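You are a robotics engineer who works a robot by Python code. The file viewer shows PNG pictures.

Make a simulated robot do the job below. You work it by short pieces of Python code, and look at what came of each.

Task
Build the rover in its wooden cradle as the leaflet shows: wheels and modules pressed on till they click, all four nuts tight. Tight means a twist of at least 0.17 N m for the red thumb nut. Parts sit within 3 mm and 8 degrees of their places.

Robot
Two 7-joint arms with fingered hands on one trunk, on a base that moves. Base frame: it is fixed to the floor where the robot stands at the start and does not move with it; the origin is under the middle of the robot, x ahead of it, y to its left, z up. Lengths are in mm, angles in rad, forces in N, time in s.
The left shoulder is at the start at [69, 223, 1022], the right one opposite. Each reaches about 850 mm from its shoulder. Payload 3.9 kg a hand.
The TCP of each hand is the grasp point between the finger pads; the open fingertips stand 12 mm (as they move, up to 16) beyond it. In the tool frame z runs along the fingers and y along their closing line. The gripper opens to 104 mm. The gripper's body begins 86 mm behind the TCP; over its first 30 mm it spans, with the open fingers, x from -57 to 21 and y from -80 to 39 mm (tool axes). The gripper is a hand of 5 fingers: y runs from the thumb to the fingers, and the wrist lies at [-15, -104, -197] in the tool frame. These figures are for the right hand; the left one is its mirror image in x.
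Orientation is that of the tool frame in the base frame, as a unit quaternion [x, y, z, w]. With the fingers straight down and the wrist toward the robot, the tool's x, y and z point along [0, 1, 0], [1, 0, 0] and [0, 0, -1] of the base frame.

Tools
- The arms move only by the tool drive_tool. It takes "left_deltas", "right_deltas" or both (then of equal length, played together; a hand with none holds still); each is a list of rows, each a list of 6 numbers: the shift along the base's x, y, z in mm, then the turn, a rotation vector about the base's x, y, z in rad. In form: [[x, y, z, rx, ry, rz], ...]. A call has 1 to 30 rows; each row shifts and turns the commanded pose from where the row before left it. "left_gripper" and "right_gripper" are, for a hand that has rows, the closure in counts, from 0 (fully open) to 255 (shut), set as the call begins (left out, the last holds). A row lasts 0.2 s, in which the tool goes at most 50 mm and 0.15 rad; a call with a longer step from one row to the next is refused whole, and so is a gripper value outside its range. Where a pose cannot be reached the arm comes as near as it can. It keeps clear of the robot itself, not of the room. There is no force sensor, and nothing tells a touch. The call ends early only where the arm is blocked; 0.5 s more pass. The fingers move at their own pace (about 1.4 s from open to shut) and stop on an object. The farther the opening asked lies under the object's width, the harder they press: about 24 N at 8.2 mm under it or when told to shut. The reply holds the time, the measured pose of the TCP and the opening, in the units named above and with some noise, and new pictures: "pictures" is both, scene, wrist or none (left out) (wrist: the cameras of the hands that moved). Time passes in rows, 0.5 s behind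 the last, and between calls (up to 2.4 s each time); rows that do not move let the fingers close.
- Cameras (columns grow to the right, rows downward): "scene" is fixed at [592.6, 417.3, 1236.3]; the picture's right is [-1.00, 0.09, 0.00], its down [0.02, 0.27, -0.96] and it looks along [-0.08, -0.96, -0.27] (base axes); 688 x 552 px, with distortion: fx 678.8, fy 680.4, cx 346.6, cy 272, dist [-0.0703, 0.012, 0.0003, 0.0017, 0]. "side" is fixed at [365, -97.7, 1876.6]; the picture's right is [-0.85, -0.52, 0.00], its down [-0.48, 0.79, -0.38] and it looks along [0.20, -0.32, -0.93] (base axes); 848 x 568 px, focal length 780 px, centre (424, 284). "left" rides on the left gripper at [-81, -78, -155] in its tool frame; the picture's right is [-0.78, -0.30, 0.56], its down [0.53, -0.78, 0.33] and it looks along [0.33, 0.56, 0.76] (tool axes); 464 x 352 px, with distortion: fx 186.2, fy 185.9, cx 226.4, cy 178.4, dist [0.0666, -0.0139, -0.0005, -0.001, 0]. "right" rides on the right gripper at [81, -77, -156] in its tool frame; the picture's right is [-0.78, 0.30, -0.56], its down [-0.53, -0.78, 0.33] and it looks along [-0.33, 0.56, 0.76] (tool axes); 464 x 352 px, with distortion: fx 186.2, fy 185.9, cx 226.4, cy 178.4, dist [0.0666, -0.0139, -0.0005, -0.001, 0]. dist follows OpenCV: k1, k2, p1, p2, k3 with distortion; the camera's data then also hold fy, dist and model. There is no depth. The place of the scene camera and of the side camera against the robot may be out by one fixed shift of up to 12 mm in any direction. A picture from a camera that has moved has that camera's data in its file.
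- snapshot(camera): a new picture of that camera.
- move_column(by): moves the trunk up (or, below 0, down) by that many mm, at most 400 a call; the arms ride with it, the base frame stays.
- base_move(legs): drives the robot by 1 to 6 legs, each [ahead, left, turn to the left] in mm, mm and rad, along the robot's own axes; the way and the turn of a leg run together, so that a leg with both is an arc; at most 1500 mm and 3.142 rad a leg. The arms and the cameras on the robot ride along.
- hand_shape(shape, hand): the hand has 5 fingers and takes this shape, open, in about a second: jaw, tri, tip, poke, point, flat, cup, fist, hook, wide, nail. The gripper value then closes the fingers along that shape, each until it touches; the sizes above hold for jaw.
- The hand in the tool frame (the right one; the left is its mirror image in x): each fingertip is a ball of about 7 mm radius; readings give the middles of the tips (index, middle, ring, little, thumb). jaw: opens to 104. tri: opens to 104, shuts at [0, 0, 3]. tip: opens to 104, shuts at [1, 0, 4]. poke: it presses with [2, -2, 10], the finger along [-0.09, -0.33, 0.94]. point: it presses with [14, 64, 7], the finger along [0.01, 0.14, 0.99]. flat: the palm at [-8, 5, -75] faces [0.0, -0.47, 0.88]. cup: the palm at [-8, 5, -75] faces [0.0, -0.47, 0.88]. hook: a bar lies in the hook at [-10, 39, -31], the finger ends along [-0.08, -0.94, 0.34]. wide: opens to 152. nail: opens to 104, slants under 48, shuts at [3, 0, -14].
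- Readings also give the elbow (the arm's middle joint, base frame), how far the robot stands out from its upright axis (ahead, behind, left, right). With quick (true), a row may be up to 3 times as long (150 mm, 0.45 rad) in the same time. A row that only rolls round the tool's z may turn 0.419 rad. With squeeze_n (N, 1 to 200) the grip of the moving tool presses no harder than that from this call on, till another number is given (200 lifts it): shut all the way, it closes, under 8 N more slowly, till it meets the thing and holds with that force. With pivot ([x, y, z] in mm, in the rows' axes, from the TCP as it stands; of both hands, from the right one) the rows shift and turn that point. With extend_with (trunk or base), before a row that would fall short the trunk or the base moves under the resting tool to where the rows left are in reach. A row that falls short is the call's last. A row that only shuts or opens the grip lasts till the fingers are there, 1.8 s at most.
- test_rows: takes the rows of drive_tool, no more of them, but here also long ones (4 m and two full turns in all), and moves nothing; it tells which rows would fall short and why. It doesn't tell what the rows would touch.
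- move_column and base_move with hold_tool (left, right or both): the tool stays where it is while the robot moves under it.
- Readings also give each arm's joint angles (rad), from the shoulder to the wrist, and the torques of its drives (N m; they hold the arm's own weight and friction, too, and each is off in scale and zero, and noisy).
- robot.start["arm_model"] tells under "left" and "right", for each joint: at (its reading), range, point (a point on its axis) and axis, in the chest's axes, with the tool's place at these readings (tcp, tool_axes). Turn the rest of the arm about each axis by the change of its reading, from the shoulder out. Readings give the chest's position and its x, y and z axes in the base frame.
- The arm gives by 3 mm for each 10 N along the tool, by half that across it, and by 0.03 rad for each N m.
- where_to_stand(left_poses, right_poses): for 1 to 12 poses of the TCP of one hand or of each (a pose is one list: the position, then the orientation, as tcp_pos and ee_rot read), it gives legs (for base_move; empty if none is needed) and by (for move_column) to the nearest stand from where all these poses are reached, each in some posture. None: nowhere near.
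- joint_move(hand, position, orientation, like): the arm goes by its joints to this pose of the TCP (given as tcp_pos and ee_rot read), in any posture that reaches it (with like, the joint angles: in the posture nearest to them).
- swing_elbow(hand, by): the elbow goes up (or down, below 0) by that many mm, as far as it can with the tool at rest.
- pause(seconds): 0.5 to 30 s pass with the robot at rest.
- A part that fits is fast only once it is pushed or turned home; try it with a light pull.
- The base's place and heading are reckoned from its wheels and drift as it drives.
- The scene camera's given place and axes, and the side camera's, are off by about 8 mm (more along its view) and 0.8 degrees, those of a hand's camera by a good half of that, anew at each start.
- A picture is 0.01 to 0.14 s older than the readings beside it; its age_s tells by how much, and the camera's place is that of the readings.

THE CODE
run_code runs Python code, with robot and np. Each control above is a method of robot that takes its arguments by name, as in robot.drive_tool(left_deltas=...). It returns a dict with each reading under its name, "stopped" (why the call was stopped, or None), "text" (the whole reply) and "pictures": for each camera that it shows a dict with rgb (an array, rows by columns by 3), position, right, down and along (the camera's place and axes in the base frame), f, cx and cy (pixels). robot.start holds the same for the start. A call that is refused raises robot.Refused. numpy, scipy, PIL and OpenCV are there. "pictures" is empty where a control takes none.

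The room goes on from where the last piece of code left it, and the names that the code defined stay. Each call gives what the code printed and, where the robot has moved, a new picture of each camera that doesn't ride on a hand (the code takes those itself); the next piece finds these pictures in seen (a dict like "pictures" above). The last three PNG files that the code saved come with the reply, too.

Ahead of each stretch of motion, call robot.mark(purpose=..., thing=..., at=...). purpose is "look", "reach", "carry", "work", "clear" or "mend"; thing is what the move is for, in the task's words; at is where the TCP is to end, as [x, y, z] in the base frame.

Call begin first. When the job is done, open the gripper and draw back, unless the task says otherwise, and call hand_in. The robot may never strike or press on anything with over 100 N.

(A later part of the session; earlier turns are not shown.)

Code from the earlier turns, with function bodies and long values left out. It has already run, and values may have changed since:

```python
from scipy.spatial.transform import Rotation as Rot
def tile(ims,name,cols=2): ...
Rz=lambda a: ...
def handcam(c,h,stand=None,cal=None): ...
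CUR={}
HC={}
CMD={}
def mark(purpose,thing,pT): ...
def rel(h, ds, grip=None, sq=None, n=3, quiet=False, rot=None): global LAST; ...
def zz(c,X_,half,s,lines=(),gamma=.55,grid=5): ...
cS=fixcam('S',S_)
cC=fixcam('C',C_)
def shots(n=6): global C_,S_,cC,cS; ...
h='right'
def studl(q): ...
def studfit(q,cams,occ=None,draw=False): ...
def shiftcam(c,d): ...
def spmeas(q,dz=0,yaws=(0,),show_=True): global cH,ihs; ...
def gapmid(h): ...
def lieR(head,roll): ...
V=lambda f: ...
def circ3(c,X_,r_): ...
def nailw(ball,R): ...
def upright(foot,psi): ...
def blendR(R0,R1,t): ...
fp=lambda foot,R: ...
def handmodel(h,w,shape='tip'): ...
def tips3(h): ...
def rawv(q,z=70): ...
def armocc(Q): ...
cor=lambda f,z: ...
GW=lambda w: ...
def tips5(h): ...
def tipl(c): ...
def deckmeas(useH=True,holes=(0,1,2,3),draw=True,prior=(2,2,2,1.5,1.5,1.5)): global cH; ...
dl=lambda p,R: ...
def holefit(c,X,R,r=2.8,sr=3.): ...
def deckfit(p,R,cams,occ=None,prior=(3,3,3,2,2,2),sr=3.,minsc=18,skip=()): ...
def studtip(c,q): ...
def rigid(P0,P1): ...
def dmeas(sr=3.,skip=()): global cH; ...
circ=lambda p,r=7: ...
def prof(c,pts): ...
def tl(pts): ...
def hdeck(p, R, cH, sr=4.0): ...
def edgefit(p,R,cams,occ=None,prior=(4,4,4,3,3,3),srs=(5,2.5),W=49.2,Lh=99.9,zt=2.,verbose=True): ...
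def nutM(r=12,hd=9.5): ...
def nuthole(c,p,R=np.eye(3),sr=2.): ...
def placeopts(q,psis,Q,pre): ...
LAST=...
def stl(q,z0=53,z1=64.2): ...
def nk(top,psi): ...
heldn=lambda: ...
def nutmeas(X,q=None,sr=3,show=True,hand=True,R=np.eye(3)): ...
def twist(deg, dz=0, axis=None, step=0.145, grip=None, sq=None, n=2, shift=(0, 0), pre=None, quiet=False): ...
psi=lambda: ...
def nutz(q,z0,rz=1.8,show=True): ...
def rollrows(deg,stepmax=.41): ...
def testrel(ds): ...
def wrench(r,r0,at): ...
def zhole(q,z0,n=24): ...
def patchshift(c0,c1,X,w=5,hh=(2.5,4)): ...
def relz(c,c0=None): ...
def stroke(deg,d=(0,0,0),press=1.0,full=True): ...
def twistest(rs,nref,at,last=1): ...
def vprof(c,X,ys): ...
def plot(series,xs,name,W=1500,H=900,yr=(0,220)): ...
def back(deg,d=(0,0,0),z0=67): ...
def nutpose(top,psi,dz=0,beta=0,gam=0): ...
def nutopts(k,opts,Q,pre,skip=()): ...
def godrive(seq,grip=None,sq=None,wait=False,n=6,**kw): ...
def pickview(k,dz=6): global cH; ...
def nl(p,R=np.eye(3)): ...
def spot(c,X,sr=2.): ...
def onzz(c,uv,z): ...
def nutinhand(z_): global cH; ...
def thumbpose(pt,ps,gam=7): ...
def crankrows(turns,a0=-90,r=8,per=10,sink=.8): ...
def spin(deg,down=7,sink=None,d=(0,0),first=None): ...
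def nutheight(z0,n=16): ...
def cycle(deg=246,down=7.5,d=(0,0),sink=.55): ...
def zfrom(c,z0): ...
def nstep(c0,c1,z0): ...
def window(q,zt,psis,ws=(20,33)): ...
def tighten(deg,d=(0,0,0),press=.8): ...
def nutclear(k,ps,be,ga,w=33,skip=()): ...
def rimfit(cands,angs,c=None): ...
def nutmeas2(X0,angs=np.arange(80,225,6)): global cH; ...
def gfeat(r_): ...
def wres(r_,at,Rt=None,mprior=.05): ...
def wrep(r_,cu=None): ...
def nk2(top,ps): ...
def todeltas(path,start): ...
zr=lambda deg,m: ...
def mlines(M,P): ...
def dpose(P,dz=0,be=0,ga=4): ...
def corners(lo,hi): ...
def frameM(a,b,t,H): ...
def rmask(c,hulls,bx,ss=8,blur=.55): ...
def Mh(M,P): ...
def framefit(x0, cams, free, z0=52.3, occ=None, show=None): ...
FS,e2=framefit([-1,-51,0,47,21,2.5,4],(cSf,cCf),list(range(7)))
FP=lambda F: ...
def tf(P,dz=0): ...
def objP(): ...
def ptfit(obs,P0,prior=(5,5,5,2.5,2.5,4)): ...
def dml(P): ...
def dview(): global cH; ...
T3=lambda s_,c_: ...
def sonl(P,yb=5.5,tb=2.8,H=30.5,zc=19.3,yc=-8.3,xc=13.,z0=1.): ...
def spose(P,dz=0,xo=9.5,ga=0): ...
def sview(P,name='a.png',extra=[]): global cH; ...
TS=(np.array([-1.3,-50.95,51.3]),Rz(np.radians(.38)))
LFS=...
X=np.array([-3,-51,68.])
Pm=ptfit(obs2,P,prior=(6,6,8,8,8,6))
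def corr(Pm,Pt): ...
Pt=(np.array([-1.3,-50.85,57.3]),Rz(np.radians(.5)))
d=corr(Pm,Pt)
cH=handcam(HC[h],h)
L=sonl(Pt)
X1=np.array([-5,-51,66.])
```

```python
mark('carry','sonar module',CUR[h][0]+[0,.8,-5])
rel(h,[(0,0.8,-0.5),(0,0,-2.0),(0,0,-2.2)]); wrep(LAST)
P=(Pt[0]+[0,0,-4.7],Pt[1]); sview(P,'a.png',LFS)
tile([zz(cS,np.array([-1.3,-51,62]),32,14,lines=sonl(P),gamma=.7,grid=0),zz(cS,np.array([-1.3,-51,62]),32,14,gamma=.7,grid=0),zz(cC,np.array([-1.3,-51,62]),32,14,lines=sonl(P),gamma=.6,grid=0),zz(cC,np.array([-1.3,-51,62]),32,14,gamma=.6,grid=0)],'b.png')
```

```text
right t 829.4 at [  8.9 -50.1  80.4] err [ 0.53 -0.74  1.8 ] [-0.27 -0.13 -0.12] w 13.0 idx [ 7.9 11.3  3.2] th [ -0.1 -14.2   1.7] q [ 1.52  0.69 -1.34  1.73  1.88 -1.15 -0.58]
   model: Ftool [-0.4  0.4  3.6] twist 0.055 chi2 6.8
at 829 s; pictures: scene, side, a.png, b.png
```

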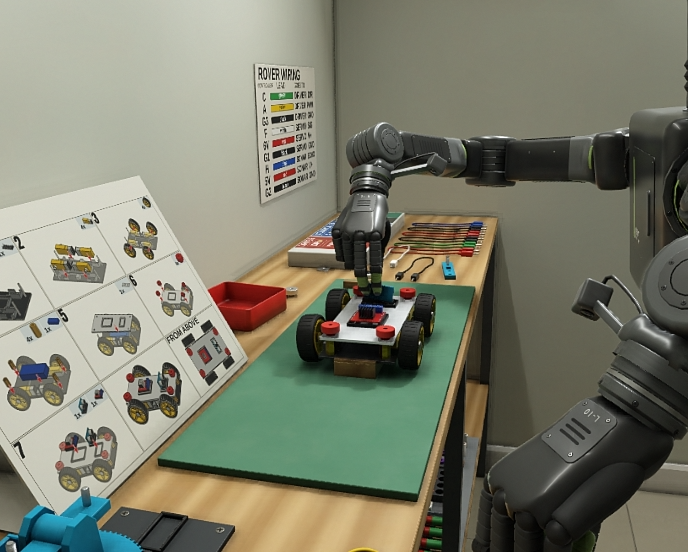

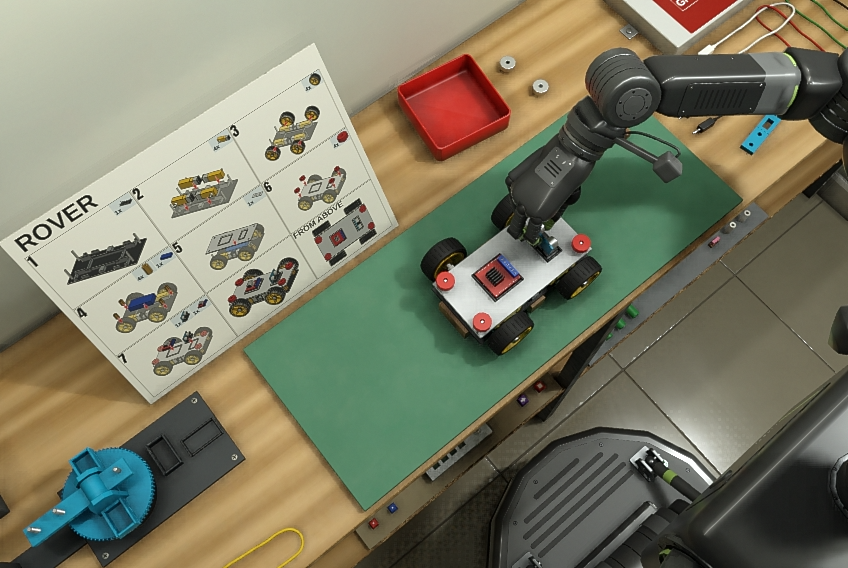

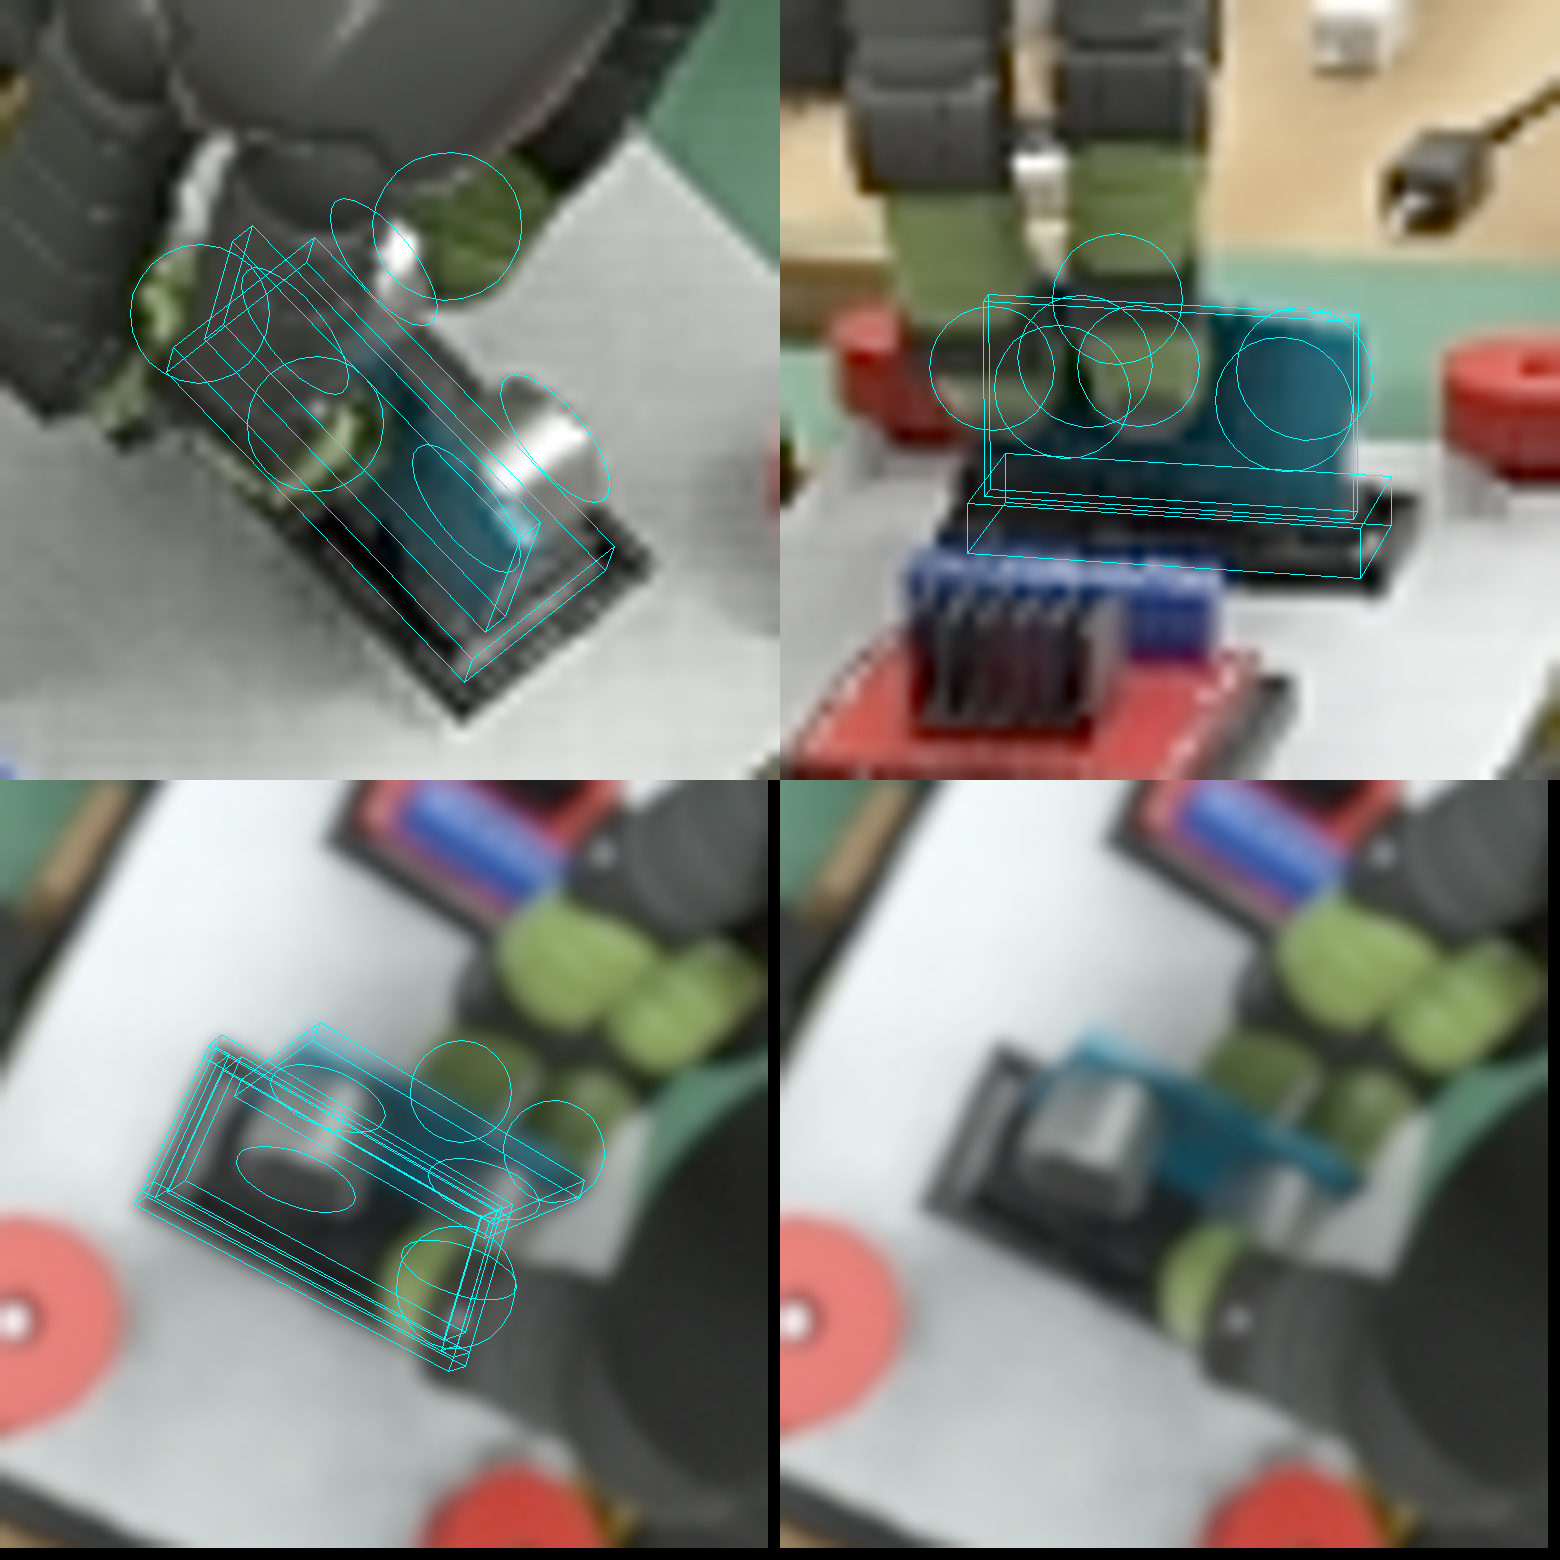

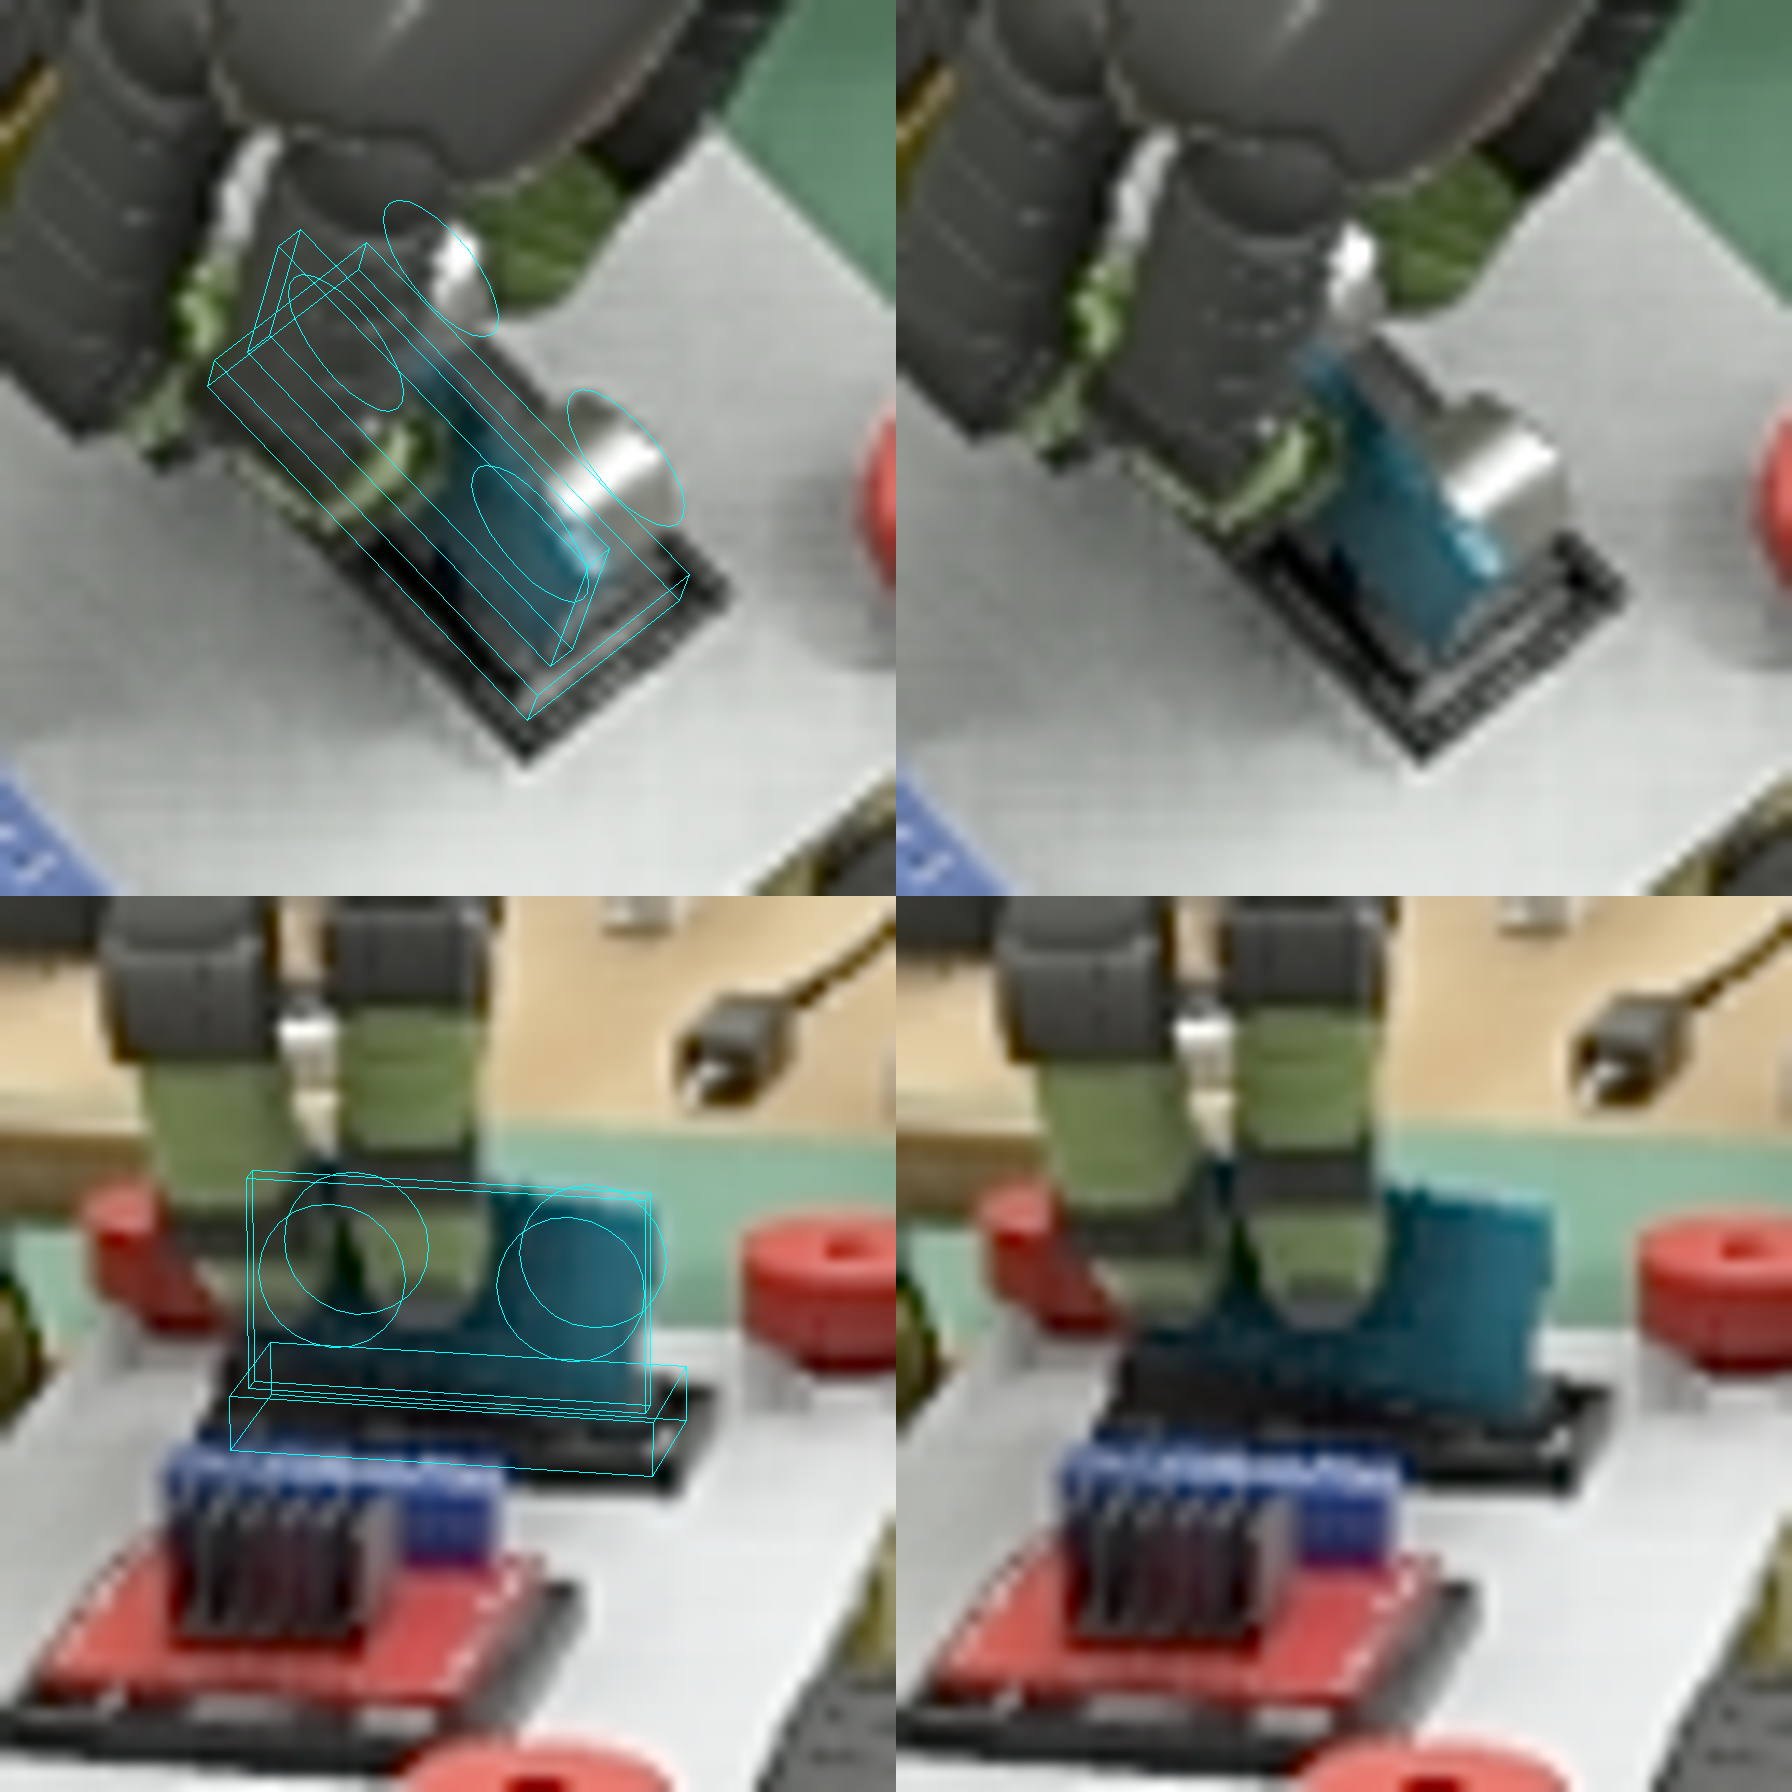

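```python
rel(h,[(-0.9,0.1,0.3),(-0.9,0.1,0)]); wrep(LAST)
def sv2(P):
    Xc=np.array([-1.3,-51,62]); sview(P,'a.png',LFS)
    tile([zz(cS,Xc,32,14,lines=sonl(P),gamma=.7,grid=0),zz(cS,Xc,32,14,gamma=.7,grid=0),zz(cC,Xc,32,14,lines=sonl(P),gamma=.6,grid=0),zz(cC,Xc,32,14,gamma=.6,grid=0)],'b.png')
sv2(P)
```

```text
right t 830.1 at [  8.5 -50.2  80.5] err [ 1.87 -1.06  1.6 ] [-0.28 -0.14 -0.13] w 13.0 idx [ 7.9 11.3  3.2] th [ -1.1 -13.8   1.5] q [ 1.52  0.69 -1.34  1.74  1.88 -1.15 -0.58]
   model: Ftool [ 1.1 -0.3  2.1] twist 0.079 chi2 5.1
at 830 s; pictures: scene, side, a.png, b.png
```

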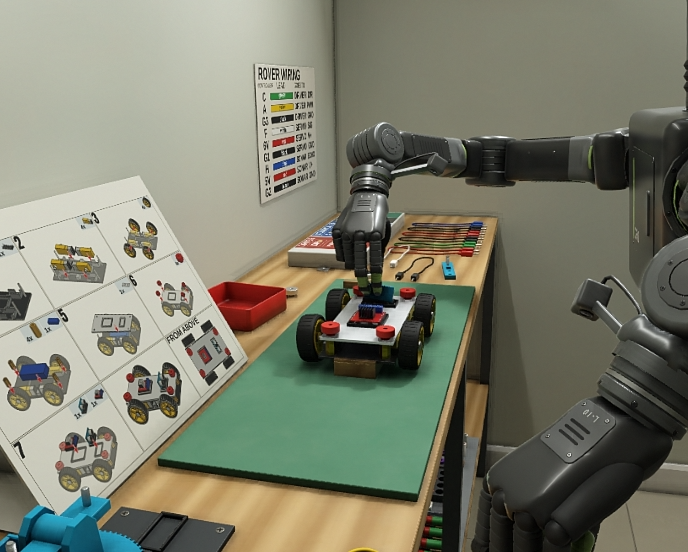

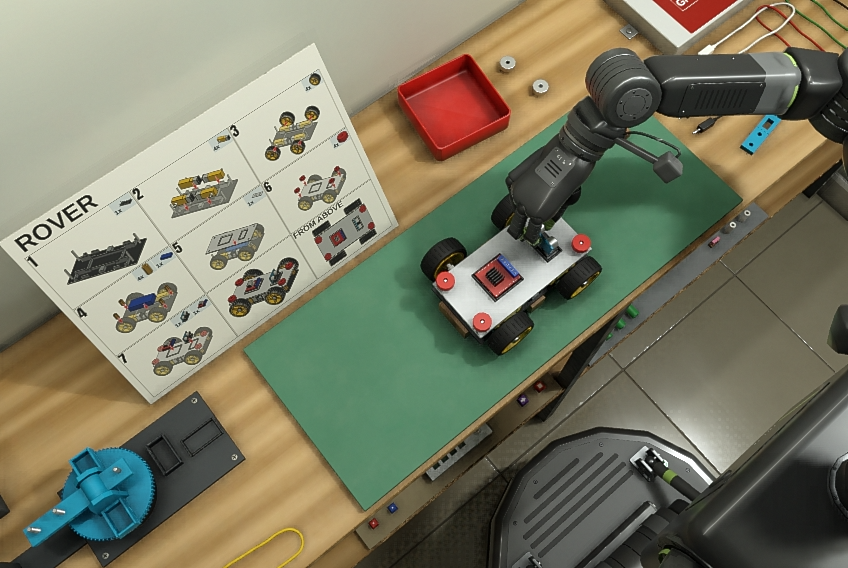

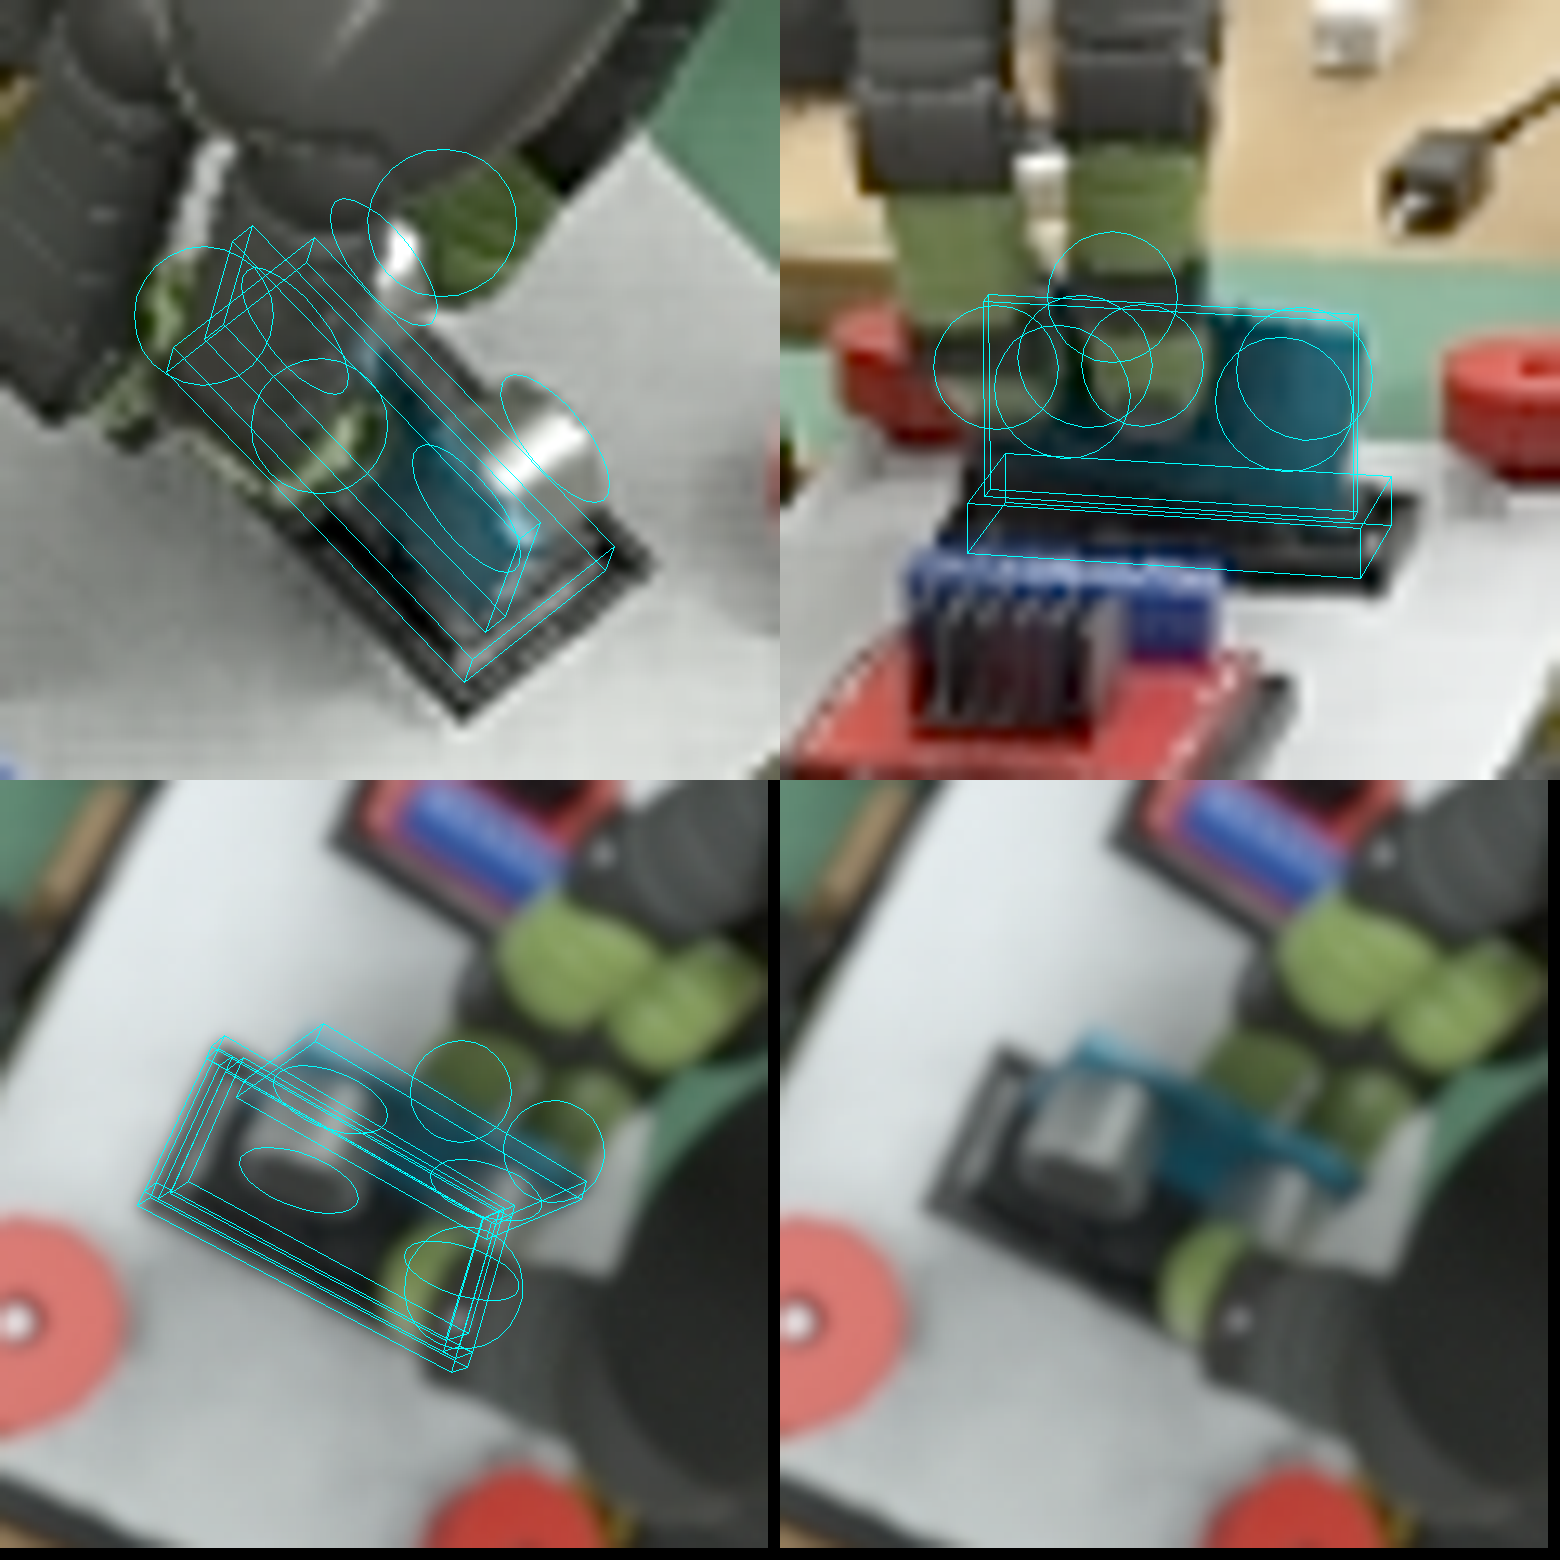

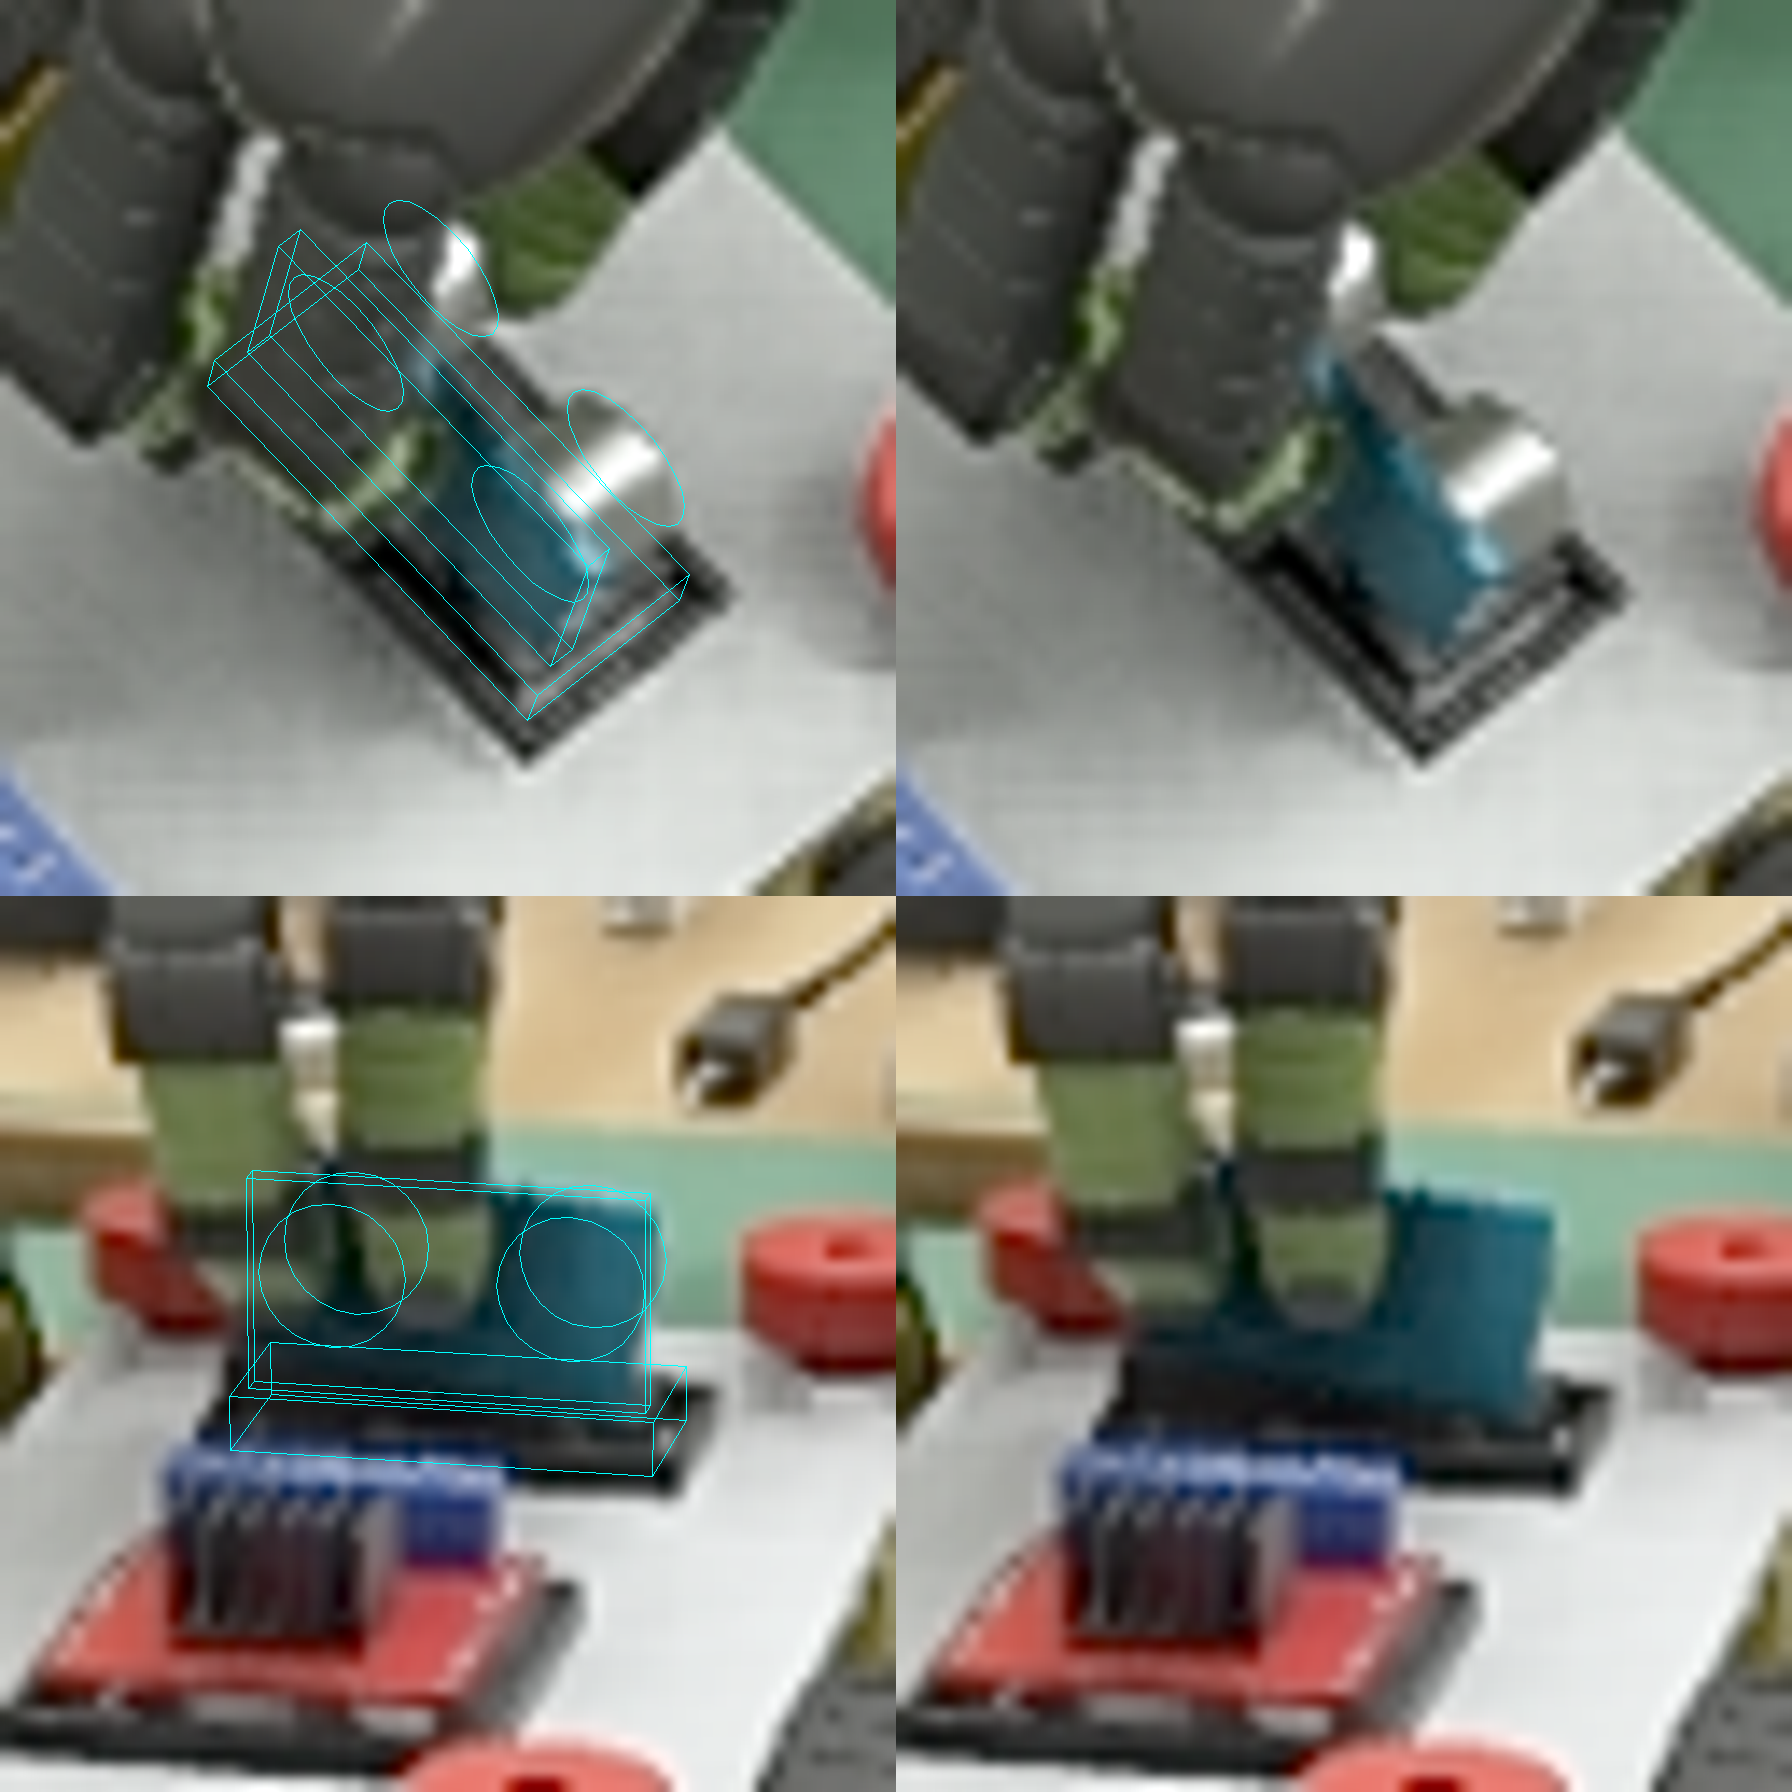

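```python
rel(h,[(0,0,2.0,0,1.0,0),(0,0,0.3,0,1.5,0)]); wrep(LAST)
sv2(P)
```

```text
right t 831.0 at [  6.1 -49.7  81.8] err [-0.5  -0.55  0.6 ] [-0.22 -0.11 -0.12] w 12.9 idx [ 7.9 11.3  3.2] th [ -1.1 -13.8   1.5] q [ 1.51  0.68 -1.34  1.7   1.91 -1.18 -0.58]
   model: Ftool [ 0.9 -0.2 -0.1] twist 0.037 chi2 4.6
at 831 s; pictures: scene, side, a.png, b.png
```

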